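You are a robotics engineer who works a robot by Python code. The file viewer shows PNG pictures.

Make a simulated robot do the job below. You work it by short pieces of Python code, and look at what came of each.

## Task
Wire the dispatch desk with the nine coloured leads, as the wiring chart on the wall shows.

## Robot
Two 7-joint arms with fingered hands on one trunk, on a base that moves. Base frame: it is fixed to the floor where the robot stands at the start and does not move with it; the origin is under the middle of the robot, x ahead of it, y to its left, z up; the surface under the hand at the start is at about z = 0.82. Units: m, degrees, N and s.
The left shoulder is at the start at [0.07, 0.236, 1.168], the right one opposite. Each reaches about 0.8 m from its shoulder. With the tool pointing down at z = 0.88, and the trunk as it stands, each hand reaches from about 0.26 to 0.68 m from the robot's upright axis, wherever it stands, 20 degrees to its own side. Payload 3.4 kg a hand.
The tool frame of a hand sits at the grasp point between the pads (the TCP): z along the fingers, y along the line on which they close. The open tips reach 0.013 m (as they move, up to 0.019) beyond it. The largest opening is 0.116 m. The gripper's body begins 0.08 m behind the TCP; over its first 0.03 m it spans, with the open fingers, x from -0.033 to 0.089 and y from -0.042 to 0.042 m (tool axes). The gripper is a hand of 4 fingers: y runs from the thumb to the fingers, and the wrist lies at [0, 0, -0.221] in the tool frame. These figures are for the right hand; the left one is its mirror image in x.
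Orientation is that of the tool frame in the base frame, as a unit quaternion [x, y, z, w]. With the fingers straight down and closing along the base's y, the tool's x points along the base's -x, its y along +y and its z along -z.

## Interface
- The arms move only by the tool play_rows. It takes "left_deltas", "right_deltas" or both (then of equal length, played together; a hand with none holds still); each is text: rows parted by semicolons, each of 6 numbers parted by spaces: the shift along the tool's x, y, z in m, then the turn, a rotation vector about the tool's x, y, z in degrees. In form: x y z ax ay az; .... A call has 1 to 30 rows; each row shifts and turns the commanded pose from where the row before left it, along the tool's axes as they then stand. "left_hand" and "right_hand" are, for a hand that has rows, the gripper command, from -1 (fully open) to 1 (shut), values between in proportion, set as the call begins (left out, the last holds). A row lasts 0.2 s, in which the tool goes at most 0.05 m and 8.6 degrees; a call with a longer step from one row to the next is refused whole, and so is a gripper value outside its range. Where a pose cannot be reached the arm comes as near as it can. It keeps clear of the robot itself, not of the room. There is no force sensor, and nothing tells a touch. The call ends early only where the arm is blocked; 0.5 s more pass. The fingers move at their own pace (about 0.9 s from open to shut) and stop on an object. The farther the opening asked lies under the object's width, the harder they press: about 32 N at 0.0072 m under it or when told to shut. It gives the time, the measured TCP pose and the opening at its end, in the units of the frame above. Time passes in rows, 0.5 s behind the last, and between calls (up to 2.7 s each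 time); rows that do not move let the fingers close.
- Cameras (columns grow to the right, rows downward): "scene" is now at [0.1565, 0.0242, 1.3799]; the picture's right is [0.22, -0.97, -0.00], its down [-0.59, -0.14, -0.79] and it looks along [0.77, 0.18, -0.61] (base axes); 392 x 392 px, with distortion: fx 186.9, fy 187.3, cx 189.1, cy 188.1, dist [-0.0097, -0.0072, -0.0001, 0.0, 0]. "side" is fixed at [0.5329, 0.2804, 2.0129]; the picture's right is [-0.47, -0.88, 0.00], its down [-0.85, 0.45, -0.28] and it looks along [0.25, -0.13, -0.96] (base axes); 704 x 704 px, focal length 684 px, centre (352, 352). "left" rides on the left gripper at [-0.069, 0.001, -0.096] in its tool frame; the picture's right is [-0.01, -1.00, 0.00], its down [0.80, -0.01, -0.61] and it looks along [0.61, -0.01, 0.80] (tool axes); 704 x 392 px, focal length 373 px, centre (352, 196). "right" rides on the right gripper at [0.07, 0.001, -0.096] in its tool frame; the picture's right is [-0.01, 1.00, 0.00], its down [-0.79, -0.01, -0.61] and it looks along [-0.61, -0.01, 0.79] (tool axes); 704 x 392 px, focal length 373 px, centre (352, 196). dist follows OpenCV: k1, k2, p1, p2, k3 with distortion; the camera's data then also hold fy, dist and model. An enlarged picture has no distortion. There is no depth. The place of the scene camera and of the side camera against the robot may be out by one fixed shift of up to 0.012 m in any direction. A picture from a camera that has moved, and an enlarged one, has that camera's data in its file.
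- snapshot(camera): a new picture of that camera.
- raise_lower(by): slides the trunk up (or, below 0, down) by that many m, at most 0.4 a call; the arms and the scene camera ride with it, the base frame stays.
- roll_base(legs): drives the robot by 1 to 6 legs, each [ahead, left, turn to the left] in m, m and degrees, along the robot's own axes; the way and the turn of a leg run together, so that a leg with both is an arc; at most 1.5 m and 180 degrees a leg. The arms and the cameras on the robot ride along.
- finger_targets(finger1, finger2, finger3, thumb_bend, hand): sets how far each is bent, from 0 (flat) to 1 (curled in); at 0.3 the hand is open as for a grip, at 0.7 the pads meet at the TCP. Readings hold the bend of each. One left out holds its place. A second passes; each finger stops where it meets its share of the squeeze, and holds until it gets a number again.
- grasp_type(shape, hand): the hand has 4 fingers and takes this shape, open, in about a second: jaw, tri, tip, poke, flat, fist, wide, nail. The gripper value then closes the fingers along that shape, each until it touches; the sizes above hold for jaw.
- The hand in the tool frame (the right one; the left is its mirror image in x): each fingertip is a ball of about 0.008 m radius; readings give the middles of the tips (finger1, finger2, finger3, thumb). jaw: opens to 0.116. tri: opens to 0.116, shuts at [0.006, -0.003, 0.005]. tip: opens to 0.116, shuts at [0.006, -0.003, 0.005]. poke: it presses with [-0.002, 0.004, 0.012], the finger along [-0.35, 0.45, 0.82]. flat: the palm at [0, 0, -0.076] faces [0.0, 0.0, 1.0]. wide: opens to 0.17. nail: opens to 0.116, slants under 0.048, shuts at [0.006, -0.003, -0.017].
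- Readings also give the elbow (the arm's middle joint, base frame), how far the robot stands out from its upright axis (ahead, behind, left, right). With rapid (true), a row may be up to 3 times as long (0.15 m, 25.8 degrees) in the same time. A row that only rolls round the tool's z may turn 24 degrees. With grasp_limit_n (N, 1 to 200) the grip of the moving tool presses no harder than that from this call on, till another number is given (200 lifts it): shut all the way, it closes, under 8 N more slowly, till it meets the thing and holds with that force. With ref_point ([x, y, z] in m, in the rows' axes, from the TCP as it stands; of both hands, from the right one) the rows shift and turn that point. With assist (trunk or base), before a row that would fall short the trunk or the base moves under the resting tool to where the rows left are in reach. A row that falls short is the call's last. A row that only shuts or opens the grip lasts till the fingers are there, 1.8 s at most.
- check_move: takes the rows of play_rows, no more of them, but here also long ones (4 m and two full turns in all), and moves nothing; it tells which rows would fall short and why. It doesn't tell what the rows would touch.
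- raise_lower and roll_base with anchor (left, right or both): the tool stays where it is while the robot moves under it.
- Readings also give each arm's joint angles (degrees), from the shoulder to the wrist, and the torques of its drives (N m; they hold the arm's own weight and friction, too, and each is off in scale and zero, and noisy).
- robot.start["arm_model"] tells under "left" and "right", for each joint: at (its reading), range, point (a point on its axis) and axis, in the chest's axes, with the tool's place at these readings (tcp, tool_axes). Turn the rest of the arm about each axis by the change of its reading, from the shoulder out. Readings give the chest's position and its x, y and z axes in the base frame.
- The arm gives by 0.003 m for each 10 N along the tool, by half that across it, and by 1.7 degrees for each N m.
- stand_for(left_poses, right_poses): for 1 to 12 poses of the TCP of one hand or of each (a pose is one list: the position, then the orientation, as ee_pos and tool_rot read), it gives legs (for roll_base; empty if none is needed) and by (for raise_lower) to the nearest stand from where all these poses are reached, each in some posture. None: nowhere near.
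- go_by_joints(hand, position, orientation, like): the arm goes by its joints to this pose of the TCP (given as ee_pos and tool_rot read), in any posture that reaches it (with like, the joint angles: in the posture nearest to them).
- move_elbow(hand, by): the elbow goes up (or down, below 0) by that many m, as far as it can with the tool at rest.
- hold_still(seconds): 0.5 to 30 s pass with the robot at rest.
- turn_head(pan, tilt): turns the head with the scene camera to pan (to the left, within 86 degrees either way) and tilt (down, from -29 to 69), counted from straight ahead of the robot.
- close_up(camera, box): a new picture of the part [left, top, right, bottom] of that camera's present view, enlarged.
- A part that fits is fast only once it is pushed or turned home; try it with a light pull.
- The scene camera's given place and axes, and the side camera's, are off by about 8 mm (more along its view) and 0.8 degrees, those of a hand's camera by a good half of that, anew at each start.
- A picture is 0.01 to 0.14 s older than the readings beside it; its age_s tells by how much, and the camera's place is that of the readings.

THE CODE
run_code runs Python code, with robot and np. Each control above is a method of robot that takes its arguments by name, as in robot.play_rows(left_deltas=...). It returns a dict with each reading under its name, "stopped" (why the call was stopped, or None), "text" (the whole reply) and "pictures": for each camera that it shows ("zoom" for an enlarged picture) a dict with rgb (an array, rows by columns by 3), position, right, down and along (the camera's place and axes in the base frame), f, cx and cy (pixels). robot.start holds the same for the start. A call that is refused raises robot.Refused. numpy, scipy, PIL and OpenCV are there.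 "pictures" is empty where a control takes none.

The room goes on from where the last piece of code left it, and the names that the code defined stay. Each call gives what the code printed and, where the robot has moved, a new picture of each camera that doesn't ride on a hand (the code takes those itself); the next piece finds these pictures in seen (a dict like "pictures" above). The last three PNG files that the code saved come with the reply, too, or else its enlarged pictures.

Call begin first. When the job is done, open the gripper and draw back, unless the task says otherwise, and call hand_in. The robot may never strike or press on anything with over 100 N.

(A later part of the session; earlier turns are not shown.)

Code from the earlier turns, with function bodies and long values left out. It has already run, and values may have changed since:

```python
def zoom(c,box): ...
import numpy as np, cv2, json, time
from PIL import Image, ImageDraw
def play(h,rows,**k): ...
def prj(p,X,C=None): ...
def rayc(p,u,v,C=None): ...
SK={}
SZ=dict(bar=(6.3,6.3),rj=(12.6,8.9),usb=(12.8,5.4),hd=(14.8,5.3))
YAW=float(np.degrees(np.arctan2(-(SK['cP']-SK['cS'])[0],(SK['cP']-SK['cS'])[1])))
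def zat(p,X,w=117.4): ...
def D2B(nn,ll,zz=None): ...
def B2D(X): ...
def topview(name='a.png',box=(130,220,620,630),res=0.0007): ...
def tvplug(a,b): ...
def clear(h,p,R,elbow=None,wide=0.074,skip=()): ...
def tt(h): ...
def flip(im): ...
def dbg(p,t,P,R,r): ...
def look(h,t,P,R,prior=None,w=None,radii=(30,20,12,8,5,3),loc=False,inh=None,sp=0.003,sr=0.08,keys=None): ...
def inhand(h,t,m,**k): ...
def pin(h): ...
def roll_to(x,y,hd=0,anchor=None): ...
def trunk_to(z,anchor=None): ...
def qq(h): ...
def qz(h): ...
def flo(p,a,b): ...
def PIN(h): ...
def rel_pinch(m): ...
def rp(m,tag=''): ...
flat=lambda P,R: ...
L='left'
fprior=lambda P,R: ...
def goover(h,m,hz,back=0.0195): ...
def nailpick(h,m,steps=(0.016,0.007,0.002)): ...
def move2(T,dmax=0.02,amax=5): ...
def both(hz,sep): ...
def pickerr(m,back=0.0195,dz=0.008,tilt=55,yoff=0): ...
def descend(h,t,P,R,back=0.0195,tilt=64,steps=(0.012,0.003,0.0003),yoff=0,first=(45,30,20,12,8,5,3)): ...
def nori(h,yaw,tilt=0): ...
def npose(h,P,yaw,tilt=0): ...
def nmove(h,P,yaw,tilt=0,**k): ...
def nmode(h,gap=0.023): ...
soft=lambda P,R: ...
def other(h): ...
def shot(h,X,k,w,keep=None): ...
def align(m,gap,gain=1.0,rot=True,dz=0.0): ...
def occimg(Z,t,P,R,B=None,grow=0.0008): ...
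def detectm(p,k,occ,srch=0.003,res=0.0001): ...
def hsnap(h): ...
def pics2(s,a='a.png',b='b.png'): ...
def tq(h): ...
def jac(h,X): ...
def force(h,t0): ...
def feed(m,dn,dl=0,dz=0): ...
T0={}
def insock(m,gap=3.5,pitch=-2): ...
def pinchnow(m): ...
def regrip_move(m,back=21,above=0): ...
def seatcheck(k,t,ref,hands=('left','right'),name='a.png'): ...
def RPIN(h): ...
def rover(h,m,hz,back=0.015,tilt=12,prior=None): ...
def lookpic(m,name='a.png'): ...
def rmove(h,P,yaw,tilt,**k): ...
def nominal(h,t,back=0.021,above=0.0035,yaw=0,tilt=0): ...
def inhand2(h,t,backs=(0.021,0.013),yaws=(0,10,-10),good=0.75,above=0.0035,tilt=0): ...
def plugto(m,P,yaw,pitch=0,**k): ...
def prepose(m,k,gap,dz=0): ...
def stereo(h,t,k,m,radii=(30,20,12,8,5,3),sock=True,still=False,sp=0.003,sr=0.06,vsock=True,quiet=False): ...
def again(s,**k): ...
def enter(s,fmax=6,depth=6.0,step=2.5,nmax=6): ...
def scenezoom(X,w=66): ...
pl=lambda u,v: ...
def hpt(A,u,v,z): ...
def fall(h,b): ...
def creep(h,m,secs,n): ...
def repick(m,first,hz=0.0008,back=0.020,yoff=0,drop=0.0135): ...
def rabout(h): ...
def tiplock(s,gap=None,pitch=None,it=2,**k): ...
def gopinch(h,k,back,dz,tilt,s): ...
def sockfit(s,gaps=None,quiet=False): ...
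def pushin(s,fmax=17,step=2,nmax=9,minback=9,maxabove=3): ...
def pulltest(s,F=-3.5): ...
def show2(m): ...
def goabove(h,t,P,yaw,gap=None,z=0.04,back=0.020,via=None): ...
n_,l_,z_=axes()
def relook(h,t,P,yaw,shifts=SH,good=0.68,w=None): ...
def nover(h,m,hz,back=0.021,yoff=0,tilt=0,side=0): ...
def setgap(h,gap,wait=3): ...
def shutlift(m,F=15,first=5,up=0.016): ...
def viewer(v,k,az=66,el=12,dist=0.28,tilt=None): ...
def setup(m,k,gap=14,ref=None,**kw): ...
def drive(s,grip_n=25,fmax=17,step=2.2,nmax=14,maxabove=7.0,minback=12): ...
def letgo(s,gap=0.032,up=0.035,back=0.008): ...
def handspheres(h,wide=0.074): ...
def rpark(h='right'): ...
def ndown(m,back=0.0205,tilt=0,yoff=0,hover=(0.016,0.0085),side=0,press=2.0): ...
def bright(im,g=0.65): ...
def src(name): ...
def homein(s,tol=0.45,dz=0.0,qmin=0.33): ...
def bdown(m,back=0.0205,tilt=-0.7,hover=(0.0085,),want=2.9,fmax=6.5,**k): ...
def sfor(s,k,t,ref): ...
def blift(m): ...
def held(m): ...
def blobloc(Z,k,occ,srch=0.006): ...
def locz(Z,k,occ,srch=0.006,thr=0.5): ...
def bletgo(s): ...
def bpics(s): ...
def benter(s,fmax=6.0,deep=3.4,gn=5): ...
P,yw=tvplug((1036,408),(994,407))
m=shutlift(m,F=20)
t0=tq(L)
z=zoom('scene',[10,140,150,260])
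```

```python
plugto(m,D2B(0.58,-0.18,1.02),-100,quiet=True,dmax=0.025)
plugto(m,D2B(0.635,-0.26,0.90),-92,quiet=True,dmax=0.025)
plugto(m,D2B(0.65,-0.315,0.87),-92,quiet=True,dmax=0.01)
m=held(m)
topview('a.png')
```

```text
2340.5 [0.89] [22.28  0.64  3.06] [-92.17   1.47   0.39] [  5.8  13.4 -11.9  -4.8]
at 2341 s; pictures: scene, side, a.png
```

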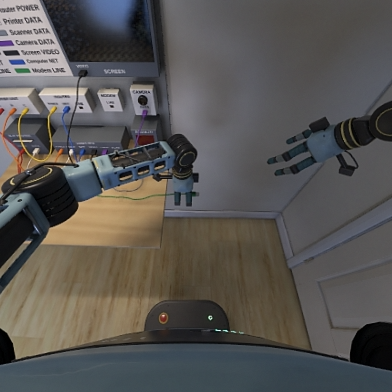

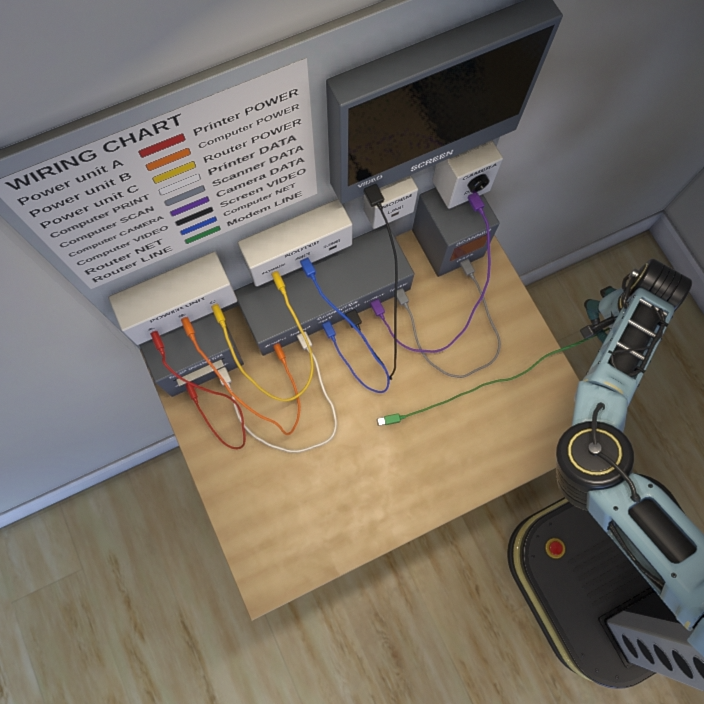

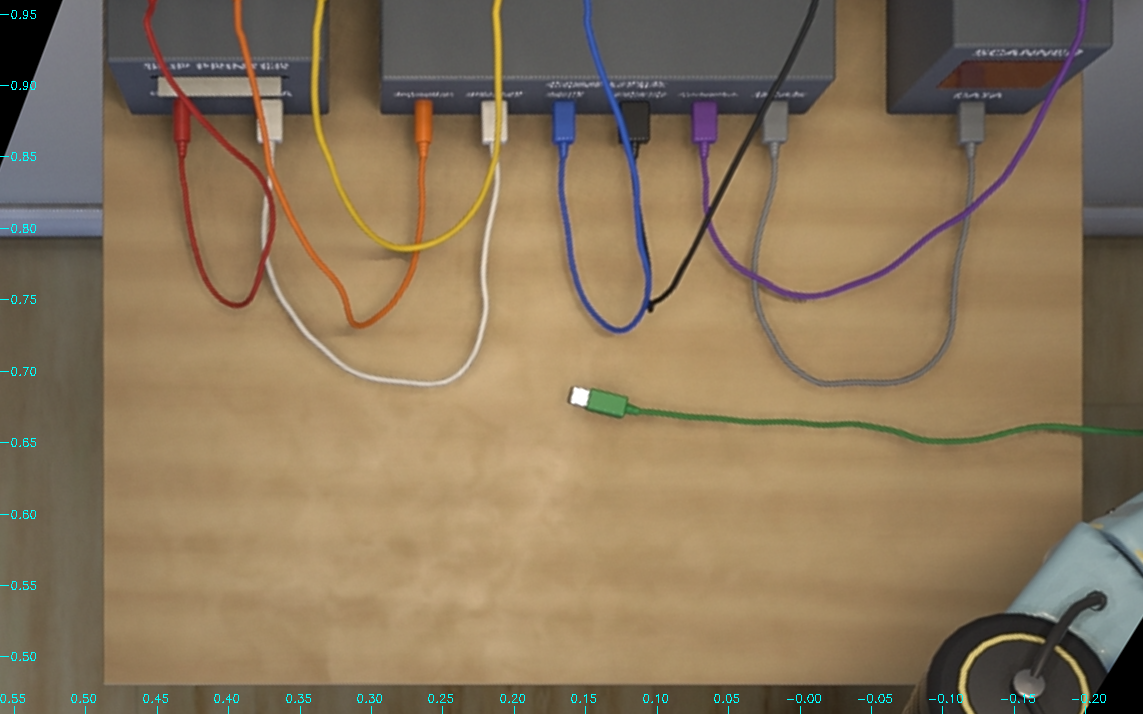

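```python
plugto(m,D2B(0.62,-0.22,1.03),-80,quiet=True,dmax=0.03)
roll_to(0.29,-0.28)
plugto(m,D2B(0.82,-0.10,1.08),-40,quiet=True,dmax=0.03)
plugto(m,D2B(0.875,-0.005,1.04),YAW,dmax=0.025)
play(L,[[0]*6]*2,grasp_limit_n=24)
m1=held(m)
if m1['q'][0]>0.55: m=m1
print(clear(L,*prepose(m,'mL',-13),wide=0.045))
s=setup(m,'mL',gap=16,az=66,el=11,dist=0.35,tilt=30)
pics2(s)
```

```text
base (0.2904, -0.2784, -1.3) None
left err mm [ 0.8 -0.7 -3.4] deg [ 0.2 -0.   0.2] q [74, 46, -67, 88, 77, -98, -53] elbow [0.57 0.13 1.2 ]
2349.5 [0.91] [22.59  0.63  3.27] [-3.   -0.02 -0.35] [  5.8  13.4 -11.9  -3.7]
[(-0.8, 'screen', 14), (13.5, 'router', 3), (16.3, 'modem', 2)]
viewer [ 0.846 -0.21   1.031] [(47.3, 'camera', 0), (63.9, 'lens', 0)]
left [ 0.4  0.3 -2.1] [ 0.3  0.3 -0. ] [74, 40, -69, 73, 73, -94, -61]
right [-0.3  1.1  0.8] [ 0.3 -0.   0.1] [66, 17, -61, 84, 68, -78, -100]
q [0.71, 0.25] sock 0.95 False False tip [-17.2  -0.4   2.6] ypr [-0.1 -1.4 -0.4] pinch [21.8  0.6  2.5]
at 2354 s; pictures: scene, side, a.png, b.png
```

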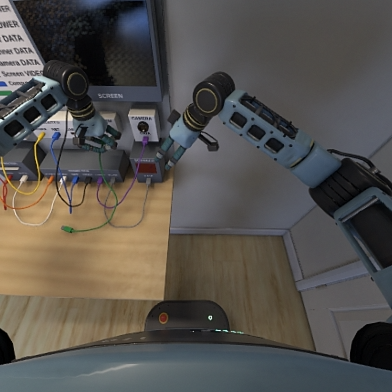

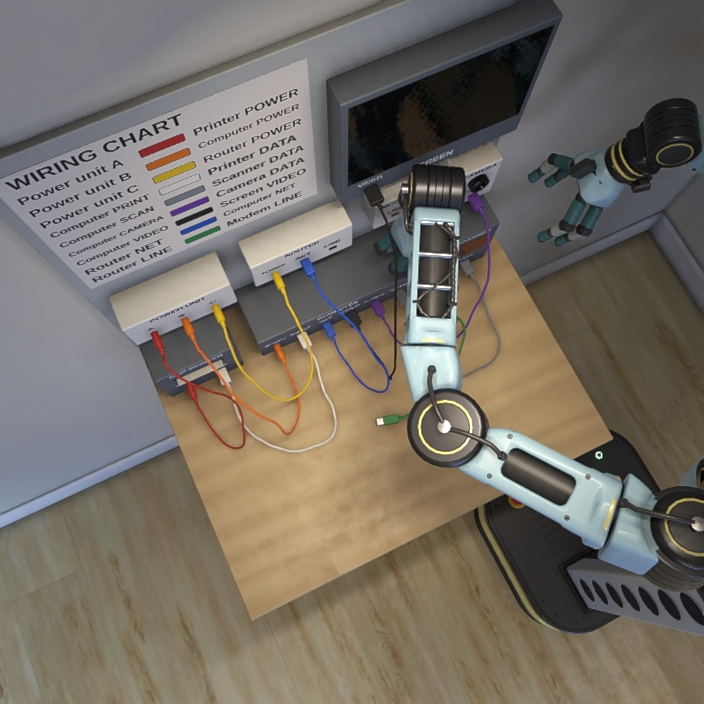

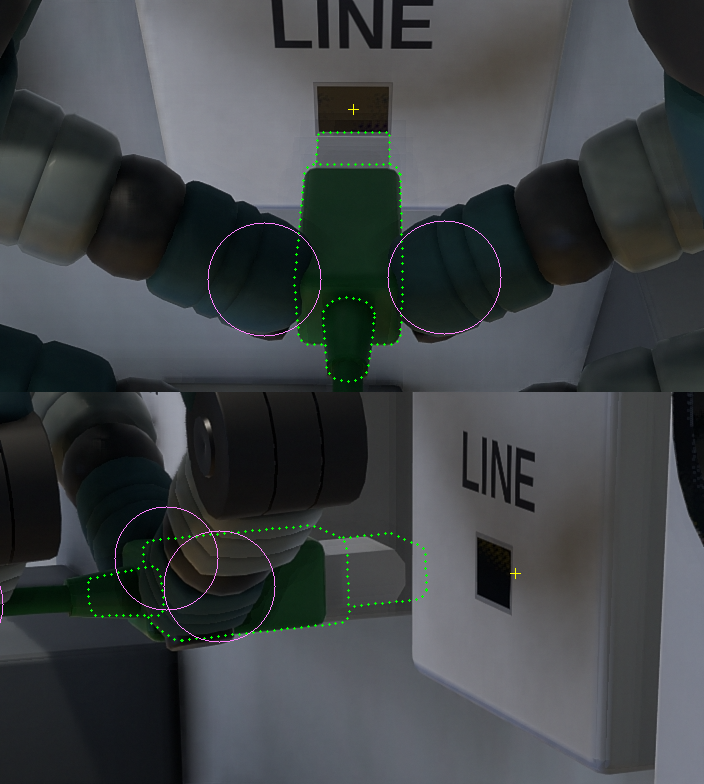

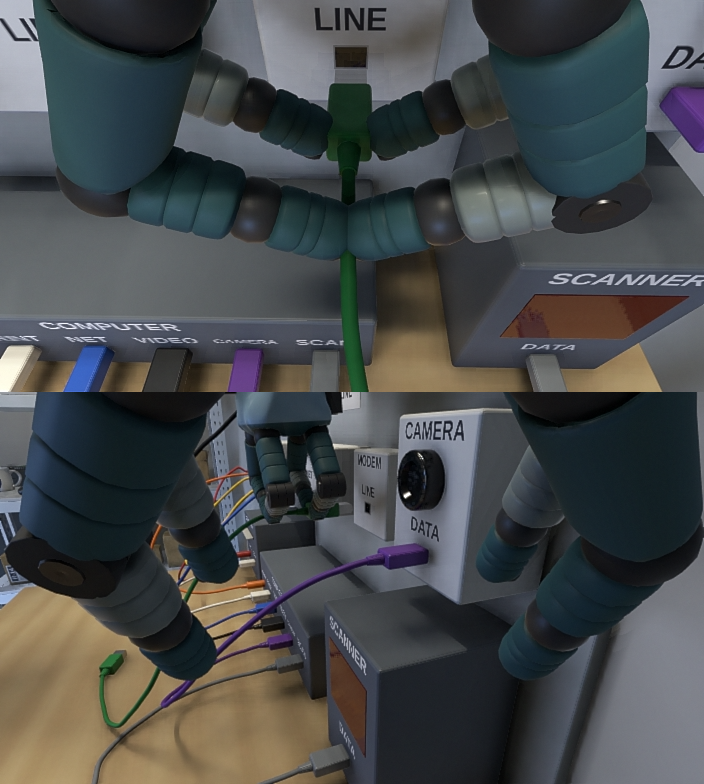

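```python
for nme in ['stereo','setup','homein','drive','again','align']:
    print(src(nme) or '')
print(T0())
```

```text
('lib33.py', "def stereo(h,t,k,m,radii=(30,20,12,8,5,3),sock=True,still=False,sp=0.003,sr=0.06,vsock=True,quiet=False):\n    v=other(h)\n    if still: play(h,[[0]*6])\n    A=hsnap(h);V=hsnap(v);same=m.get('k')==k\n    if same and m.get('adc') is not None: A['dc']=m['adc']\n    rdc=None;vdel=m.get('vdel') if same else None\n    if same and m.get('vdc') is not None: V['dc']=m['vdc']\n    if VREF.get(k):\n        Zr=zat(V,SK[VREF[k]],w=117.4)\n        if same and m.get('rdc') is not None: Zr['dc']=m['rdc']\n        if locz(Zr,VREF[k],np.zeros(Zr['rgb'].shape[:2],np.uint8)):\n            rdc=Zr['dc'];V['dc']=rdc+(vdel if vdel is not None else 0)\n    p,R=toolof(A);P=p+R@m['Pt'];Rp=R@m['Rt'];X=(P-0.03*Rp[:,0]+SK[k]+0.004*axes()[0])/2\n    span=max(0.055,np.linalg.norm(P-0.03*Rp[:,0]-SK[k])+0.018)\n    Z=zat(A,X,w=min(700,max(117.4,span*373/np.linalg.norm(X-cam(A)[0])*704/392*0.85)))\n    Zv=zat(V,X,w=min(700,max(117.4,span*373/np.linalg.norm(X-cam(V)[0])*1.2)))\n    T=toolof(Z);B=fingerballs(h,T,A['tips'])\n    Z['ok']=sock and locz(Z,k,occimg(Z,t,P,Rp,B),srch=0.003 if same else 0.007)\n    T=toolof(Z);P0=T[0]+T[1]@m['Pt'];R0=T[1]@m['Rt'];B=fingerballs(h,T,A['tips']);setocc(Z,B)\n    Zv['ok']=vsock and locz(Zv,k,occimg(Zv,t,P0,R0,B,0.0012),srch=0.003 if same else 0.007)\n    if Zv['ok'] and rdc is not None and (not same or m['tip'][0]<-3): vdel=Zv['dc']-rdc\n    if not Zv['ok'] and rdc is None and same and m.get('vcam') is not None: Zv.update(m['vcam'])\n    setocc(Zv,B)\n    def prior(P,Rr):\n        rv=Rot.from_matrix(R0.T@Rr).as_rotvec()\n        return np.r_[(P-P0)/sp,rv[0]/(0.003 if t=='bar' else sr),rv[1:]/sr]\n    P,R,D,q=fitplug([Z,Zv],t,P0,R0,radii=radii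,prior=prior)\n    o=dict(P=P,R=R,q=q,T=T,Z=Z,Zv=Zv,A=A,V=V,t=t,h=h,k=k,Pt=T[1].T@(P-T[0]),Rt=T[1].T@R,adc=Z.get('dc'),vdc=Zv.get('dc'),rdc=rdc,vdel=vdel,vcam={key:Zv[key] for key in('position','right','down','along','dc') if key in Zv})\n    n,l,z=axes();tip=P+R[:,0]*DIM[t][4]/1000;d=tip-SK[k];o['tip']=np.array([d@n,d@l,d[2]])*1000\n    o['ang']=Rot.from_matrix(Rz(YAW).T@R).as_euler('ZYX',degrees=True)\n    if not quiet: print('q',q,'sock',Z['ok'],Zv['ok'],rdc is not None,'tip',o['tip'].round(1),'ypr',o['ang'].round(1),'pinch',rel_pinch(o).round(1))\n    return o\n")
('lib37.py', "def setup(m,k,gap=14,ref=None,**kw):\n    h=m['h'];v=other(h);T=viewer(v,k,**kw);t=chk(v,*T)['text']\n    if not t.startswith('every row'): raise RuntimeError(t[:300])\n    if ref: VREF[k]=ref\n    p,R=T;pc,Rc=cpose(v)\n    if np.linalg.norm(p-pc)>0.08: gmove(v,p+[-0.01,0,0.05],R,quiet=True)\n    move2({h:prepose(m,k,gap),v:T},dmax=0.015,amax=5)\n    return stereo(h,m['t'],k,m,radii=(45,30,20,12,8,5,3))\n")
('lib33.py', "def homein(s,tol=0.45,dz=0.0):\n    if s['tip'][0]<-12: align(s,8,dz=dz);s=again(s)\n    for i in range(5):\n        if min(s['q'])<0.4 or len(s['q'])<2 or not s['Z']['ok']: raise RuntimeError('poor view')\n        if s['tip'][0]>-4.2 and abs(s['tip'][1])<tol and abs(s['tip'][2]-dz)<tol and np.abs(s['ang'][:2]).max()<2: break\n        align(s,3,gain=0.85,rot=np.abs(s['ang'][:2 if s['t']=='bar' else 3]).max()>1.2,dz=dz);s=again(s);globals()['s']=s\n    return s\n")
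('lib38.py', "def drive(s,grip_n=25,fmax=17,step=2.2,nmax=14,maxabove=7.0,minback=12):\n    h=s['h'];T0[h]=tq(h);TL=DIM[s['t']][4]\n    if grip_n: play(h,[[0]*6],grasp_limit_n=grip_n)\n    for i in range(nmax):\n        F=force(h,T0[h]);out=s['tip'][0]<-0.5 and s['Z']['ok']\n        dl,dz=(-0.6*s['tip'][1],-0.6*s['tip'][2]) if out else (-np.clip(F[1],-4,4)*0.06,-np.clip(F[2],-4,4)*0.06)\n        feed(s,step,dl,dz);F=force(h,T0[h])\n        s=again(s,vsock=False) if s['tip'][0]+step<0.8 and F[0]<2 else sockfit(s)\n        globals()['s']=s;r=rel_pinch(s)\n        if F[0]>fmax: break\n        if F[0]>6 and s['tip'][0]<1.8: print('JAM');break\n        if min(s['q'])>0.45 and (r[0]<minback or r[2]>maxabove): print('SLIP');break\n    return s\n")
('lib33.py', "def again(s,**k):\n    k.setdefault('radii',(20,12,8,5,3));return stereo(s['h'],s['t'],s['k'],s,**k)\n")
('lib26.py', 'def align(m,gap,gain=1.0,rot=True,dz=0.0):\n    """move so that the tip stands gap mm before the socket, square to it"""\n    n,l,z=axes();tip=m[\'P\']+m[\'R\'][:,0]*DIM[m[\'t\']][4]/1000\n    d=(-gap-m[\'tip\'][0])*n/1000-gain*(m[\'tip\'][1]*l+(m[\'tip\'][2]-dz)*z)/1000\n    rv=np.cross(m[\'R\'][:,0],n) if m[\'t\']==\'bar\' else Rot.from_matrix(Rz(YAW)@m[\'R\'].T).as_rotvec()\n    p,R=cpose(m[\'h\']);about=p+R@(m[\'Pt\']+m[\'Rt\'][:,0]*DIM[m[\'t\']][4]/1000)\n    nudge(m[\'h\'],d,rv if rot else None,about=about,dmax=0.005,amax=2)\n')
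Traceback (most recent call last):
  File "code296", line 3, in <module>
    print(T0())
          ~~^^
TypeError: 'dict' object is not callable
at 2354 s; pictures: none, as the robot has not moved
```

```python
s=stereo(L,'rj','mL',{k:m[k] for k in ('Pt','Rt','t','h')},radii=(45,30,20,12,8,5,3))
pics2(s)
print(s['adc'],s['vdc'])
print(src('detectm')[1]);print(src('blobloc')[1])
```

```text
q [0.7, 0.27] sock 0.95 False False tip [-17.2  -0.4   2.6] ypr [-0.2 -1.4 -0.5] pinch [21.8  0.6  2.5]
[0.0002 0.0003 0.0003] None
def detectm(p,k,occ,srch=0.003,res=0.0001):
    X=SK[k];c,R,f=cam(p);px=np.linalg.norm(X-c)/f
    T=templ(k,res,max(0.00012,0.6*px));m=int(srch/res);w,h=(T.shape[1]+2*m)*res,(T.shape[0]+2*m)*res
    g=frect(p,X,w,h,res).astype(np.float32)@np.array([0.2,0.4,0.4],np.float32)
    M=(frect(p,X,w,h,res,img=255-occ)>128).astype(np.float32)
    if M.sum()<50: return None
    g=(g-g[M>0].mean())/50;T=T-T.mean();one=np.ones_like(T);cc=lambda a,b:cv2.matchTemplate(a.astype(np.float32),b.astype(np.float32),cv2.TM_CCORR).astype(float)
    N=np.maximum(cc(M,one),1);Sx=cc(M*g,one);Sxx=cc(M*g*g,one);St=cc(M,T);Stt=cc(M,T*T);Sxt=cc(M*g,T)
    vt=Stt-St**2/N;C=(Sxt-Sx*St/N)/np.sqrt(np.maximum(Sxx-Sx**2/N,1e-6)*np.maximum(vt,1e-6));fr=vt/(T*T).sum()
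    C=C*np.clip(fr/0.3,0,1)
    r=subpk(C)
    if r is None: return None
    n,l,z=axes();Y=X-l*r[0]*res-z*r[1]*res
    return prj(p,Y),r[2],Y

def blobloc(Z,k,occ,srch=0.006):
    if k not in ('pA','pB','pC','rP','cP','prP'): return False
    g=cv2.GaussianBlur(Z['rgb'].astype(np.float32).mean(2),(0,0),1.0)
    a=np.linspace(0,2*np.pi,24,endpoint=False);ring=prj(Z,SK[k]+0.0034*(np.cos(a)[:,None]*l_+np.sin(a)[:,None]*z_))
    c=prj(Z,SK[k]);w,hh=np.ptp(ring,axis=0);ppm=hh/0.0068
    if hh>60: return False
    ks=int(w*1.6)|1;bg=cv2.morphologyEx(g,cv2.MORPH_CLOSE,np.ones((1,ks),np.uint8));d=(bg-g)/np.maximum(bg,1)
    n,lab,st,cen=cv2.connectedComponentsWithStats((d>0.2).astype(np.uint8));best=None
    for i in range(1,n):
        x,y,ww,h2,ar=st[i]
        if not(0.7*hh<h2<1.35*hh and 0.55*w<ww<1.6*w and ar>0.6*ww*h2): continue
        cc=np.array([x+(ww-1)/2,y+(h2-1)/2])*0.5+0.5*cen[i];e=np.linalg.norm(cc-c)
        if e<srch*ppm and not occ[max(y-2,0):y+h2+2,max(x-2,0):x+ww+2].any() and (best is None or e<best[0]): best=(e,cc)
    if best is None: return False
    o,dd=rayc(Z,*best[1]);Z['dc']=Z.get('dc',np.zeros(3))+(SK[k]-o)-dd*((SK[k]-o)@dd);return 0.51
at 2354 s; pictures: a.png, b.png
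```

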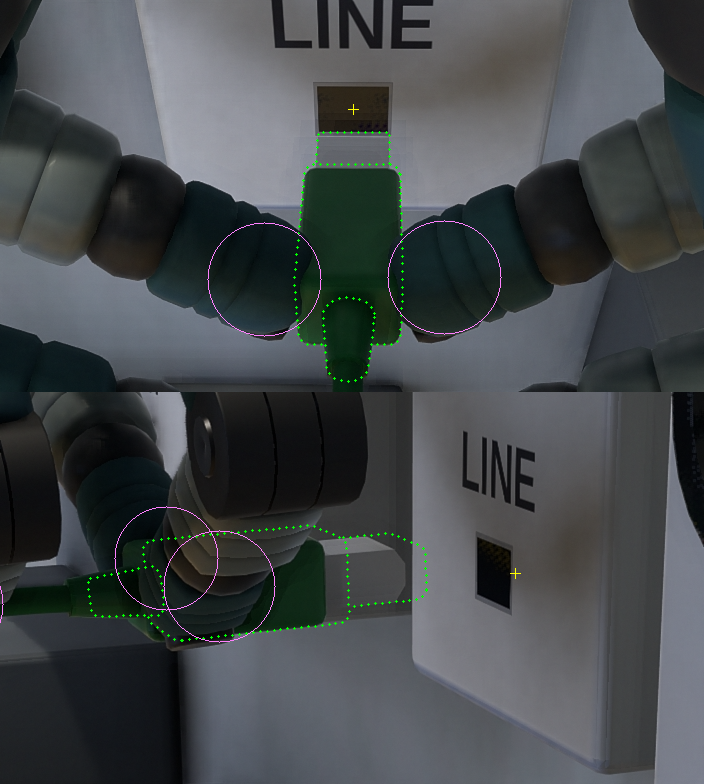

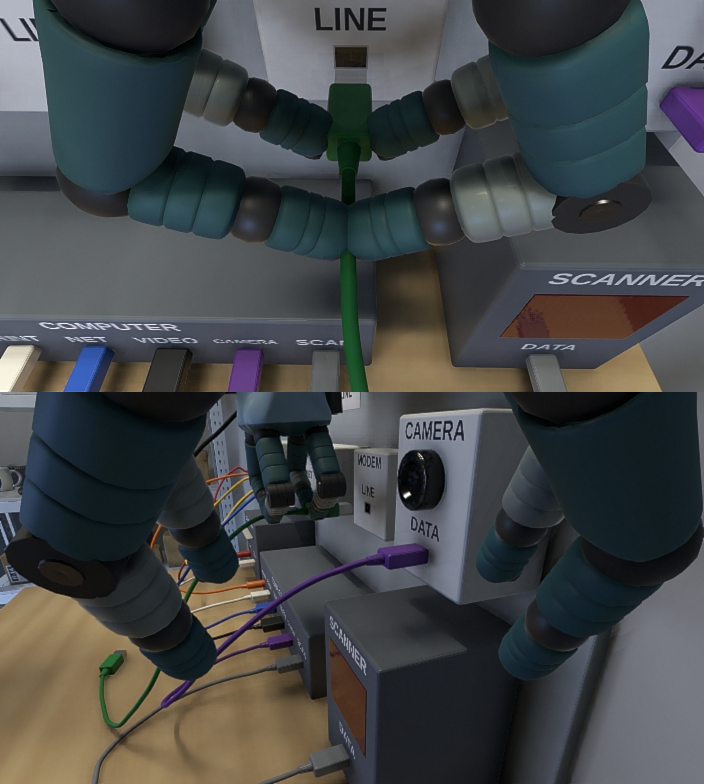

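```python
Zv=s['Zv'];print(Zv['rgb'].shape,Zv['down'],prj(Zv,SK['mL']))
u0,v0=prj(Zv,SK['mL']);fl=Zv['down'][2]>0
u,v=(u0+21,v0) if fl else (u0-21,v0)
o,d=rayc(Zv,u,v);dc=(SK['mL']-o)-d*((SK['mL']-o)@d);print(dc*1000)
mm=dict(s);mm['vdc']=dc;mm['Pt']=m['Pt'];mm['Rt']=m['Rt']
s=stereo(L,'rj','mL',mm,radii=(30,20,12,8,5,3));pics2(s,b=None);print(s['vdc'])
```

```text
(392, 704, 3) [0.1647 0.3516 0.9215] [187.8716 209.8284]
[ 2.9262 -1.458   0.0184]
q [0.86, 0.73] sock 0.95 0.96 False tip [-17.2  -0.3   1.8] ypr [ 0.  -0.7 -0.1] pinch [21.9  0.6  2.8]
[ 0.003  -0.0015 -0.0002]
at 2354 s; pictures: a.png
```

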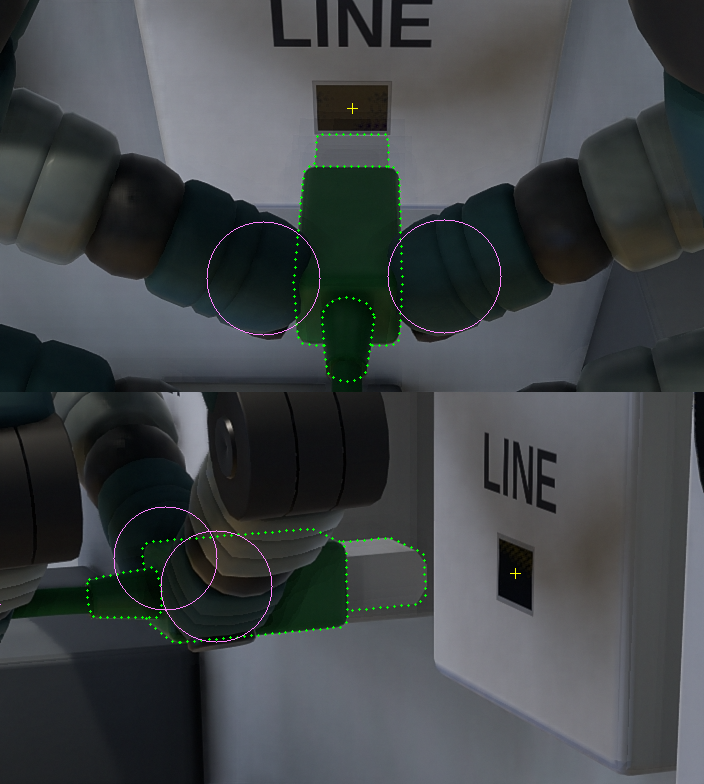

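```python
s=homein(s);pics2(s,b=None)
```

```text
q [0.76, 0.61] sock 0.92 0.96 False tip [-8.5 -2.3 -0.2] ypr [-0.6  0.4 -0.7] pinch [21.8  0.6  2.7]
q [0.86, 0.56] sock 0.89 0.91 False tip [-2.6  0.5 -0.1] ypr [-0.7  0.4 -0.7] pinch [22.5  0.6  3.2]
q [0.84, 0.53] sock 0.86 0.9 False tip [-2.6  0.5 -0. ] ypr [-0.8  0.4 -0.9] pinch [22.6  0.6  3.2]
q [0.86, 0.58] sock 0.89 0.92 False tip [-3.2  0.5  0.1] ypr [-0.6  0.2 -0.5] pinch [22.2  0.6  3. ]
q [0.79, 0.6] sock 0.84 0.89 False tip [-3.2 -1.   0.2] ypr [-0.5  0.2 -0.4] pinch [21.8  0.6  2.8]
q [0.84, 0.57] sock 0.83 0.9 False tip [-2.4  0.5 -0.2] ypr [-0.7  0.3 -1.1] pinch [22.7  0.6  3.2]
at 2358 s; pictures: scene, side, a.png
```

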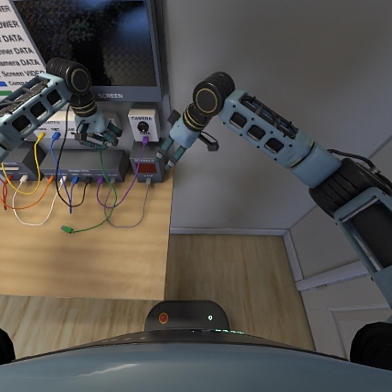

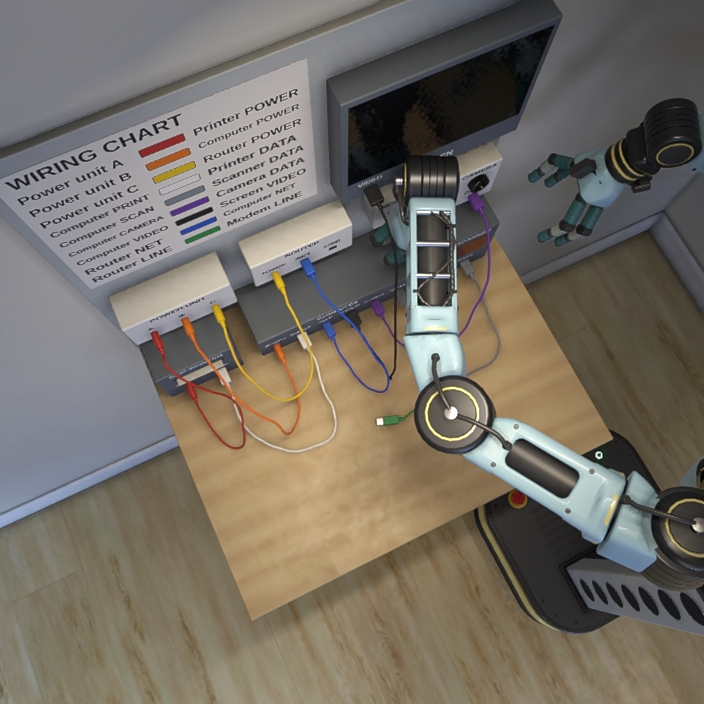

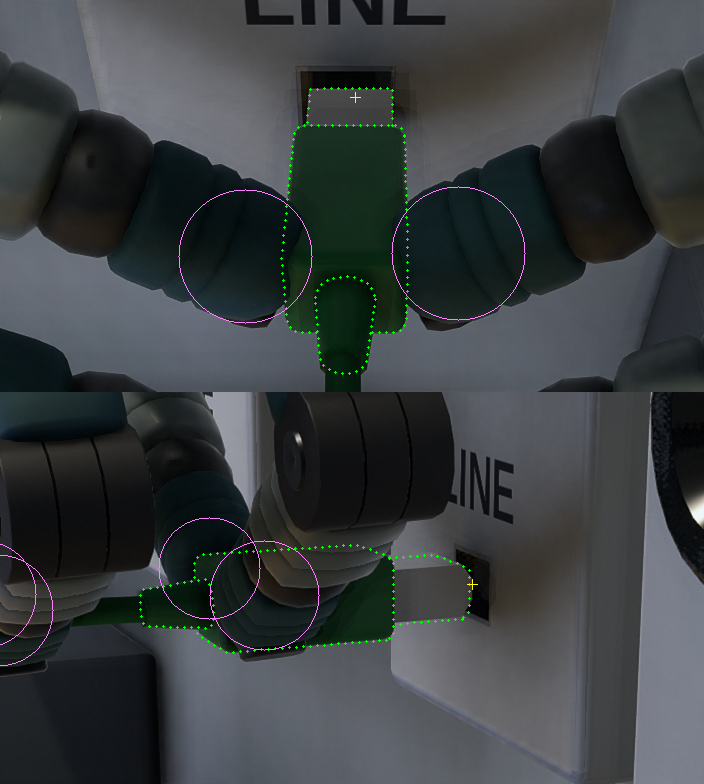

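```python
A=hsnap(L);A['dc']=s['adc']
Z=zat(A,SK['mL'],w=70)
im=bright(Z['rgb']) if False else np.clip(Z['rgb'].astype(float)*1.8,0,255).astype(np.uint8)
im=np.ascontiguousarray(im)
c=prj(Z,SK['mL']);cv2.drawMarker(im,tuple(int(x) for x in c),(255,255,0),cv2.MARKER_CROSS,14,1)
Image.fromarray(flip(im) if Z['down'][2]>0 else im).save('a.png');print(c,s['adc']*1000)
```

```text
[357.0173 200.7613] [-0.82    1.8195 -1.4147]
at 2358 s; pictures: a.png
```

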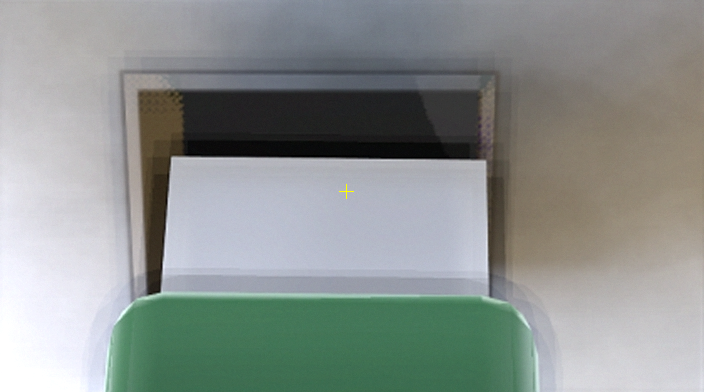

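```python
print(SZ)
w,h=SZ['rj'];w=(w+1.2)/1000;h=(h+1.2)/1000
cs=np.array([SK['mL']+l_*w/2+z_*h/2,SK['mL']-l_*w/2+z_*h/2])
uv=prj(Z,cs);print('model corners (flipped)',np.array([703,391])-uv)
obs=np.array([703,391])-np.array([[121,70.5],[501,71.5]])
o,d=rayc(Z,*obs.mean(0));X=cs.mean(0);dc=Z['dc']+(X-o)-d*((X-o)@d);print(dc*1000)
mm=dict(s);mm['adc']=dc
s=stereo(L,'rj','mL',mm,radii=(20,12,8,5,3),sock=False);pics2(s,b=None)
```

```text
{'bar': (6.3, 6.3), 'rj': (12.6, 8.9), 'usb': (12.8, 5.4), 'hd': (14.8, 5.3)}
model corners (flipped) [[163.4137  69.9647]
 [529.0283  71.2781]]
[-0.8555  0.492  -1.4078]
q [0.87, 0.5] sock False 0.87 False tip [-2.9 -0.8  0.1] ypr [-0.5  0.5 -0.7] pinch [22.2  0.6  2.9]
at 2358 s; pictures: a.png
```

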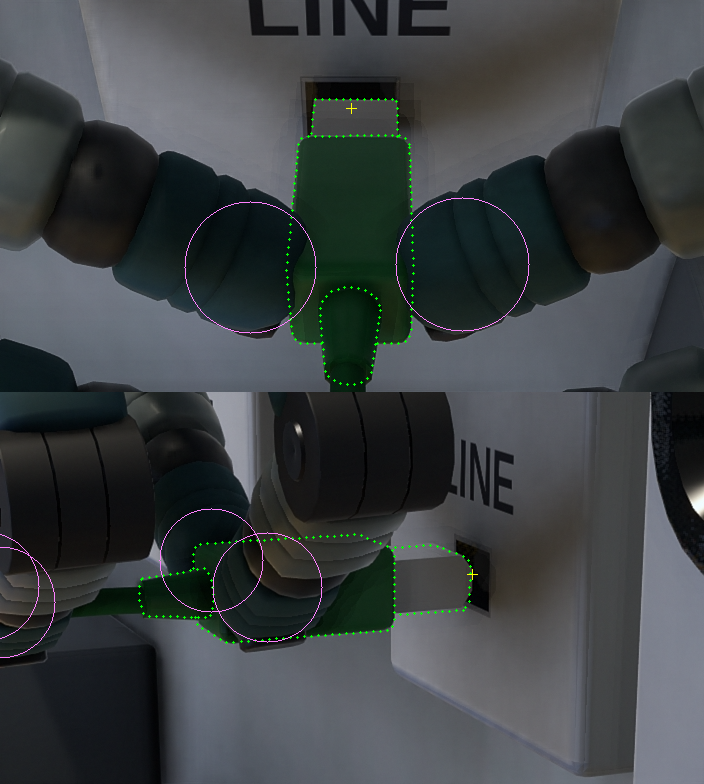

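```python
T0[L]=tq(L)
feed(s,0.6,0.8,0)
def lookrj(s,w=70,g=1.8,name='a.png'):
    A=hsnap(s['h']);A['dc']=s['adc'];k=s['k']
    Z=zat(A,SK[k],w=w)
    im=np.ascontiguousarray(np.clip(Z['rgb'].astype(float)*g,0,255).astype(np.uint8))
    ww,hh=SZ['rj'];ww=(ww+1.2)/1000;hh=(hh+1.2)/1000
    for c in prj(Z,np.array([SK[k]+l_*ww/2+z_*hh/2,SK[k]-l_*ww/2+z_*hh/2,SK[k]])):
        cv2.drawMarker(im,tuple(int(round(x)) for x in c),(255,255,0),cv2.MARKER_CROSS,14,1)
    Image.fromarray(flip(im) if Z['down'][2]>0 else im).save(name);return Z
Z=lookrj(s)
s=again(s,sock=False)
```

```text
fed 0.6 moved [2.1 0.5 0.3] F [ 0.1  0.1 -0.6]
q [0.71, 0.15] sock False 0.83 False tip [-4.7  0.  -0.8] ypr [-0.6  1.3  0.2] pinch [21.3  0.6  1.9]
at 2358 s; pictures: scene, side, a.png
```

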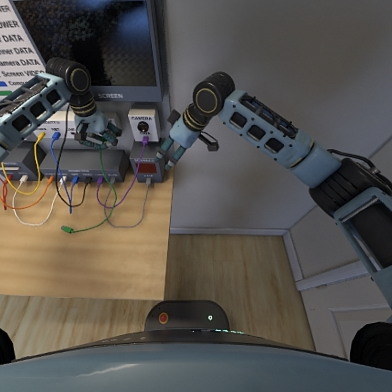

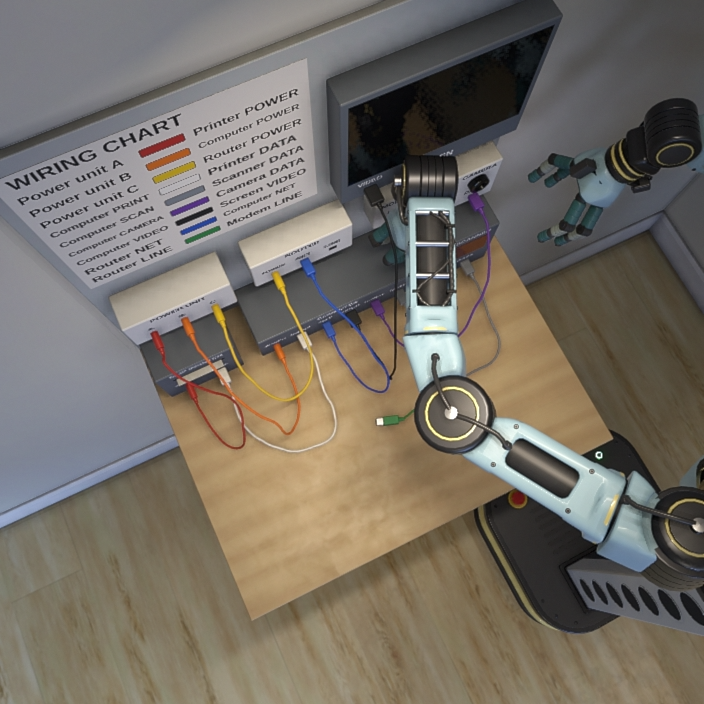

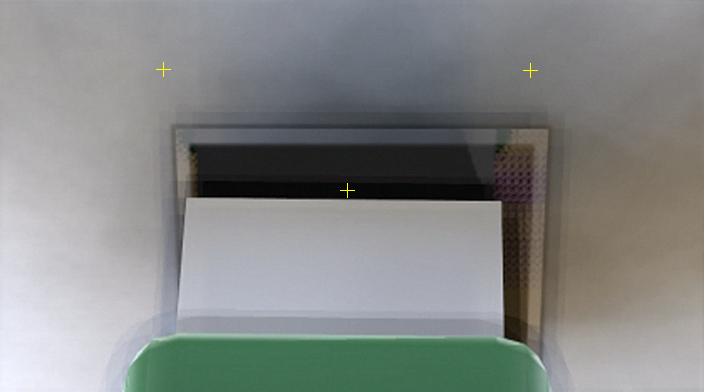

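```python
def fixc(s,Z,c1,c2):
    k=s['k'];ww,hh=SZ['rj'];X=SK[k]+z_*(hh+1.2)/2000
    ob=np.array([c1,c2],float).mean(0)
    if Z['down'][2]>0: ob=np.array([703,391])-ob
    o,d=rayc(Z,*ob);mm=dict(s);mm['adc']=Z['dc']+(X-o)-d*((X-o)@d)
    return stereo(s['h'],'rj',k,mm,radii=(30,20,12,8,5,3),sock=False)
s=fixc(mm,Z,(172,126),(549,128));pics2(s,b=None)
```

```text
q [0.85, 0.61] sock False 0.84 False tip [-2.1  0.5  0.3] ypr [-0.7  0.1 -0.6] pinch [22.7  0.6  3.4]
at 2358 s; pictures: a.png
```

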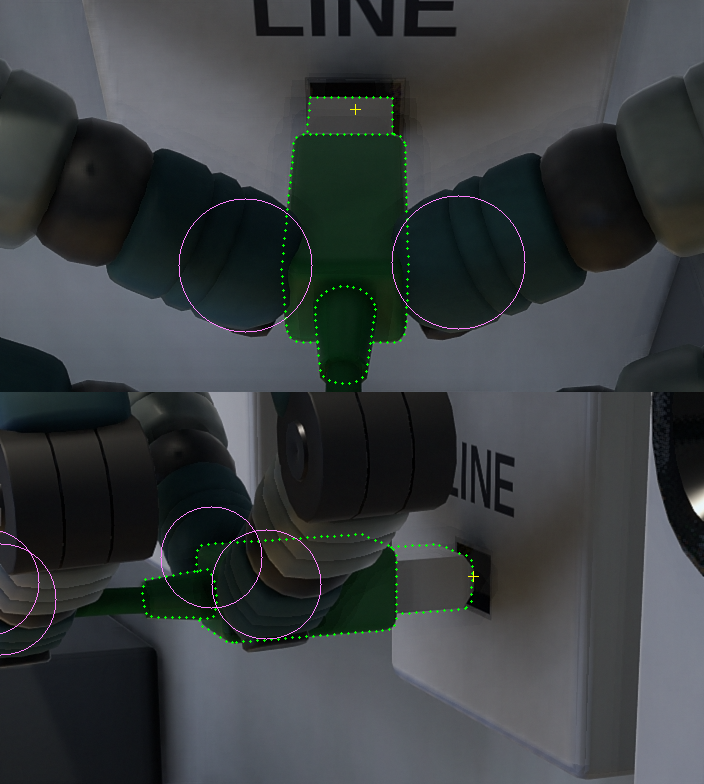

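```python
feed(s,2.0,-0.35,-0.15);feed(s,2.0,0,0)
s['tip']=s['tip']+[4,0,0]
s=sockfit(s);pics2(s,b=None)
```

```text
fed 2.0 moved [ 1.  -0.7 -0.5] F [ 0.   0.3 -0.7]
  fed 2.0 moved [ 2.1 -0.   0. ] F [ 0.1  0.3 -0.9]
q [0.84, 0.79] depth 1.1 ypr [-0.7  0.9 -0.3] pinch [22.4  0.6  3. ] adc [-1.3  1.5 -0.3]
at 2360 s; pictures: scene, side, a.png
```

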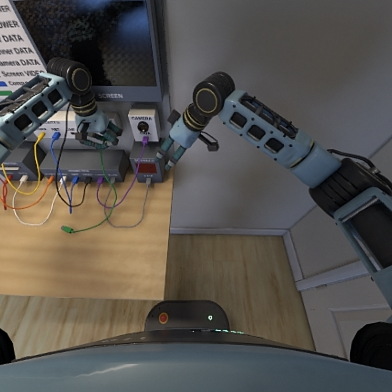

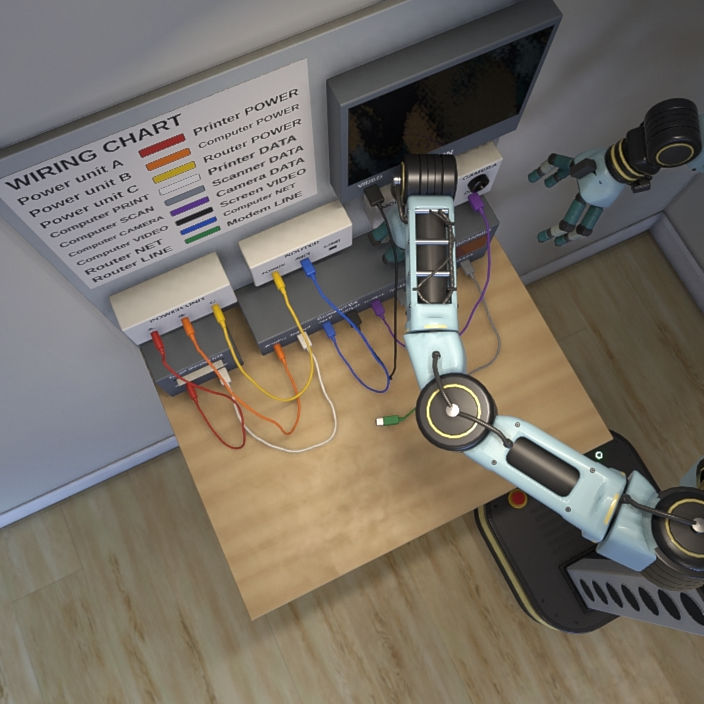

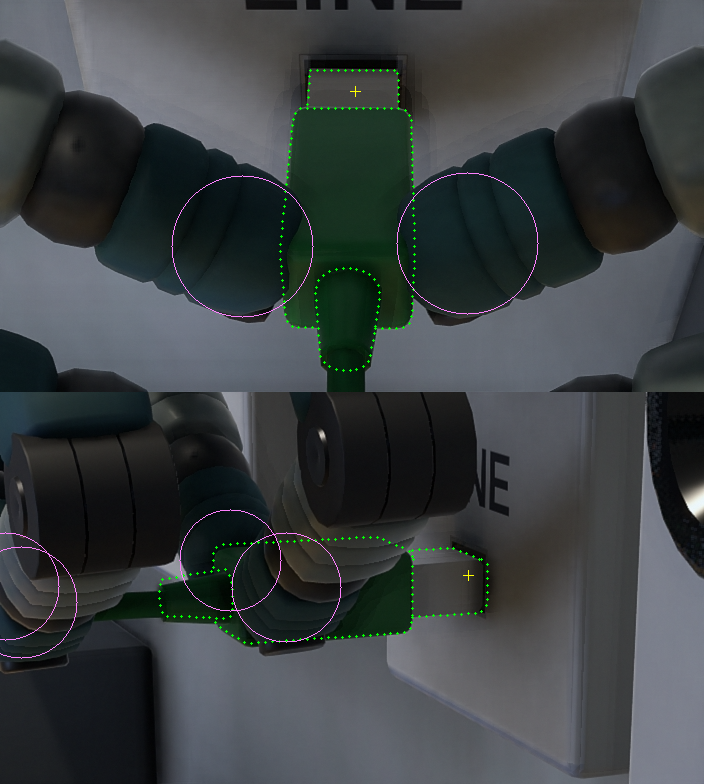

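```python
s=pushin(s,fmax=16,step=2.2,nmax=11,minback=12,maxabove=7.5);pics2(s,b=None)
```

```text
fed 2.2 moved [0.8 1.8 0.2] F [ 1.4  0.7 -0.7]
q [0.84, 0.75] depth 3.1 ypr [-1.   1.  -0.3] pinch [22.6  0.6  3.3] adc [-0.9  1.2 -0.3]
  fed 2.2 moved [ 1.1 -2.   0.3] F [ 4.1  0.3 -0.4]
q [0.82, 0.72] depth 5.7 ypr [-0.9  1.1 -0.3] pinch [22.8  0.6  3.6] adc [ 0.7  1.3 -0.6]
  fed 2.2 moved [ 3.7  0.4 -0.1] F [ 3.2  0.2 -0. ]
q [0.83, 0.77] depth 6.9 ypr [-0.6  1.2 -0.2] pinch [22.7  0.6  3.4] adc [-1.1  0.6 -0.4]
  fed 2.2 moved [-0.5 -0.5  0.6] F [ 5.5 -0.  -0.4]
q [0.84, 0.7] depth 7.8 ypr [-0.4  1.3  0.2] pinch [22.9  0.6  3.8] adc [-0.3  0.9 -1.4]
  fed 2.2 moved [1.6 1.  1. ] F [ 9.1  0.5 -0.4]
q [0.84, 0.75] depth 9.0 ypr [-0.7  1.7  0.3] pinch [22.3  0.6  3.4] adc [-0.5  0.9 -0.8]
  fed 2.2 moved [ 3.3 -0.9 -2.3] F [ 7.9  0.2 -0. ]
q [0.79, 0.8] depth 12.5 ypr [-0.1  1.   0.7] pinch [21.8  0.6  2.9] adc [-0.1  1.9 -0.6]
  fed 2.2 moved [1.7 0.9 1.2] F [10.4  0.3 -0.3]
q [0.8, 0.81] depth 13.7 ypr [-0.   1.4  0.6] pinch [21.5  0.6  2.8] adc [1.5 1.5 1.1]
  fed 2.2 moved [0.2 0.  0. ] F [12.4  0.1  0.4]
q [0.79, 0.75] depth 14.3 ypr [0.2 1.3 0.9] pinch [21.4  0.6  2.9] adc [1.8 1.5 1. ]
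  fed 2.2 moved [ 1.9 -1.2 -1.1] F [19.5  1.4  1. ]
q [0.78, 0.58] depth 13.1 ypr [-0.1  2.   0.7] pinch [20.8  0.5  2.8] adc [-1.   1.1 -2.1]
at 2367 s; pictures: scene, side, a.png
```

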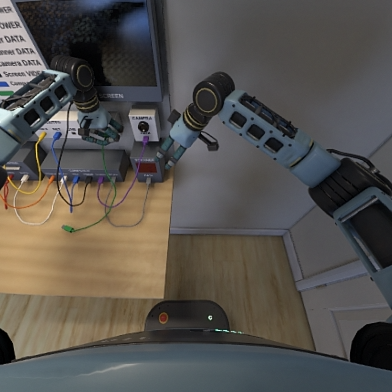

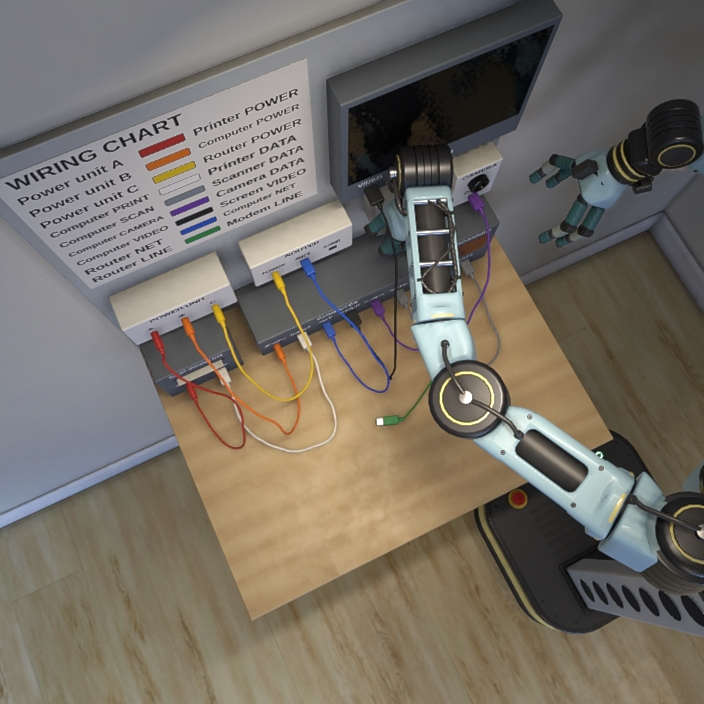

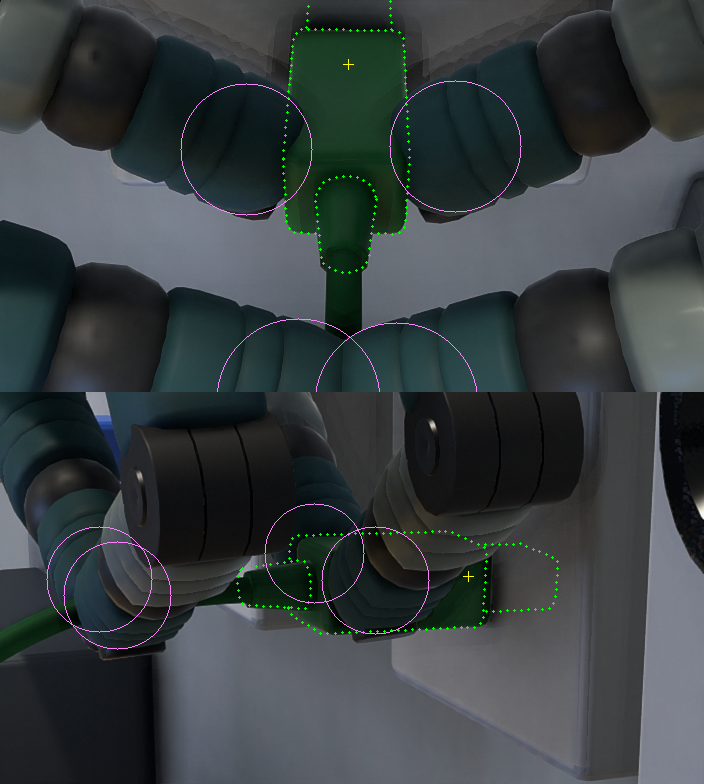

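```python
s=pulltest(s,F=-3);pics2(s,b=None)
```

```text
fed -3.5 moved [-0.4 -0.2 -0.2] F [11.6  1.6  2.6]
  fed -3.5 moved [-1.7  0.4  0.1] F [ 4.1  1.  -0.7]
  fed -2 moved [-0.5  0.2 -0.2] F [-2.6  1.2 -0.6]
  fed -2 moved [-0.8  0.7  1.1] F [-8.6  0.5 -0.1]
q [0.72, 0.63] depth 14.9 ypr [-0.3  0.5  0.6] pinch [23.1  0.6  3.4] adc [ 0.3  0.4 -1.6]
  fed 1.5 moved [0.1 0.1 0. ] F [-3.4  1.7 -0.5]
at 2370 s; pictures: scene, side, a.png
```

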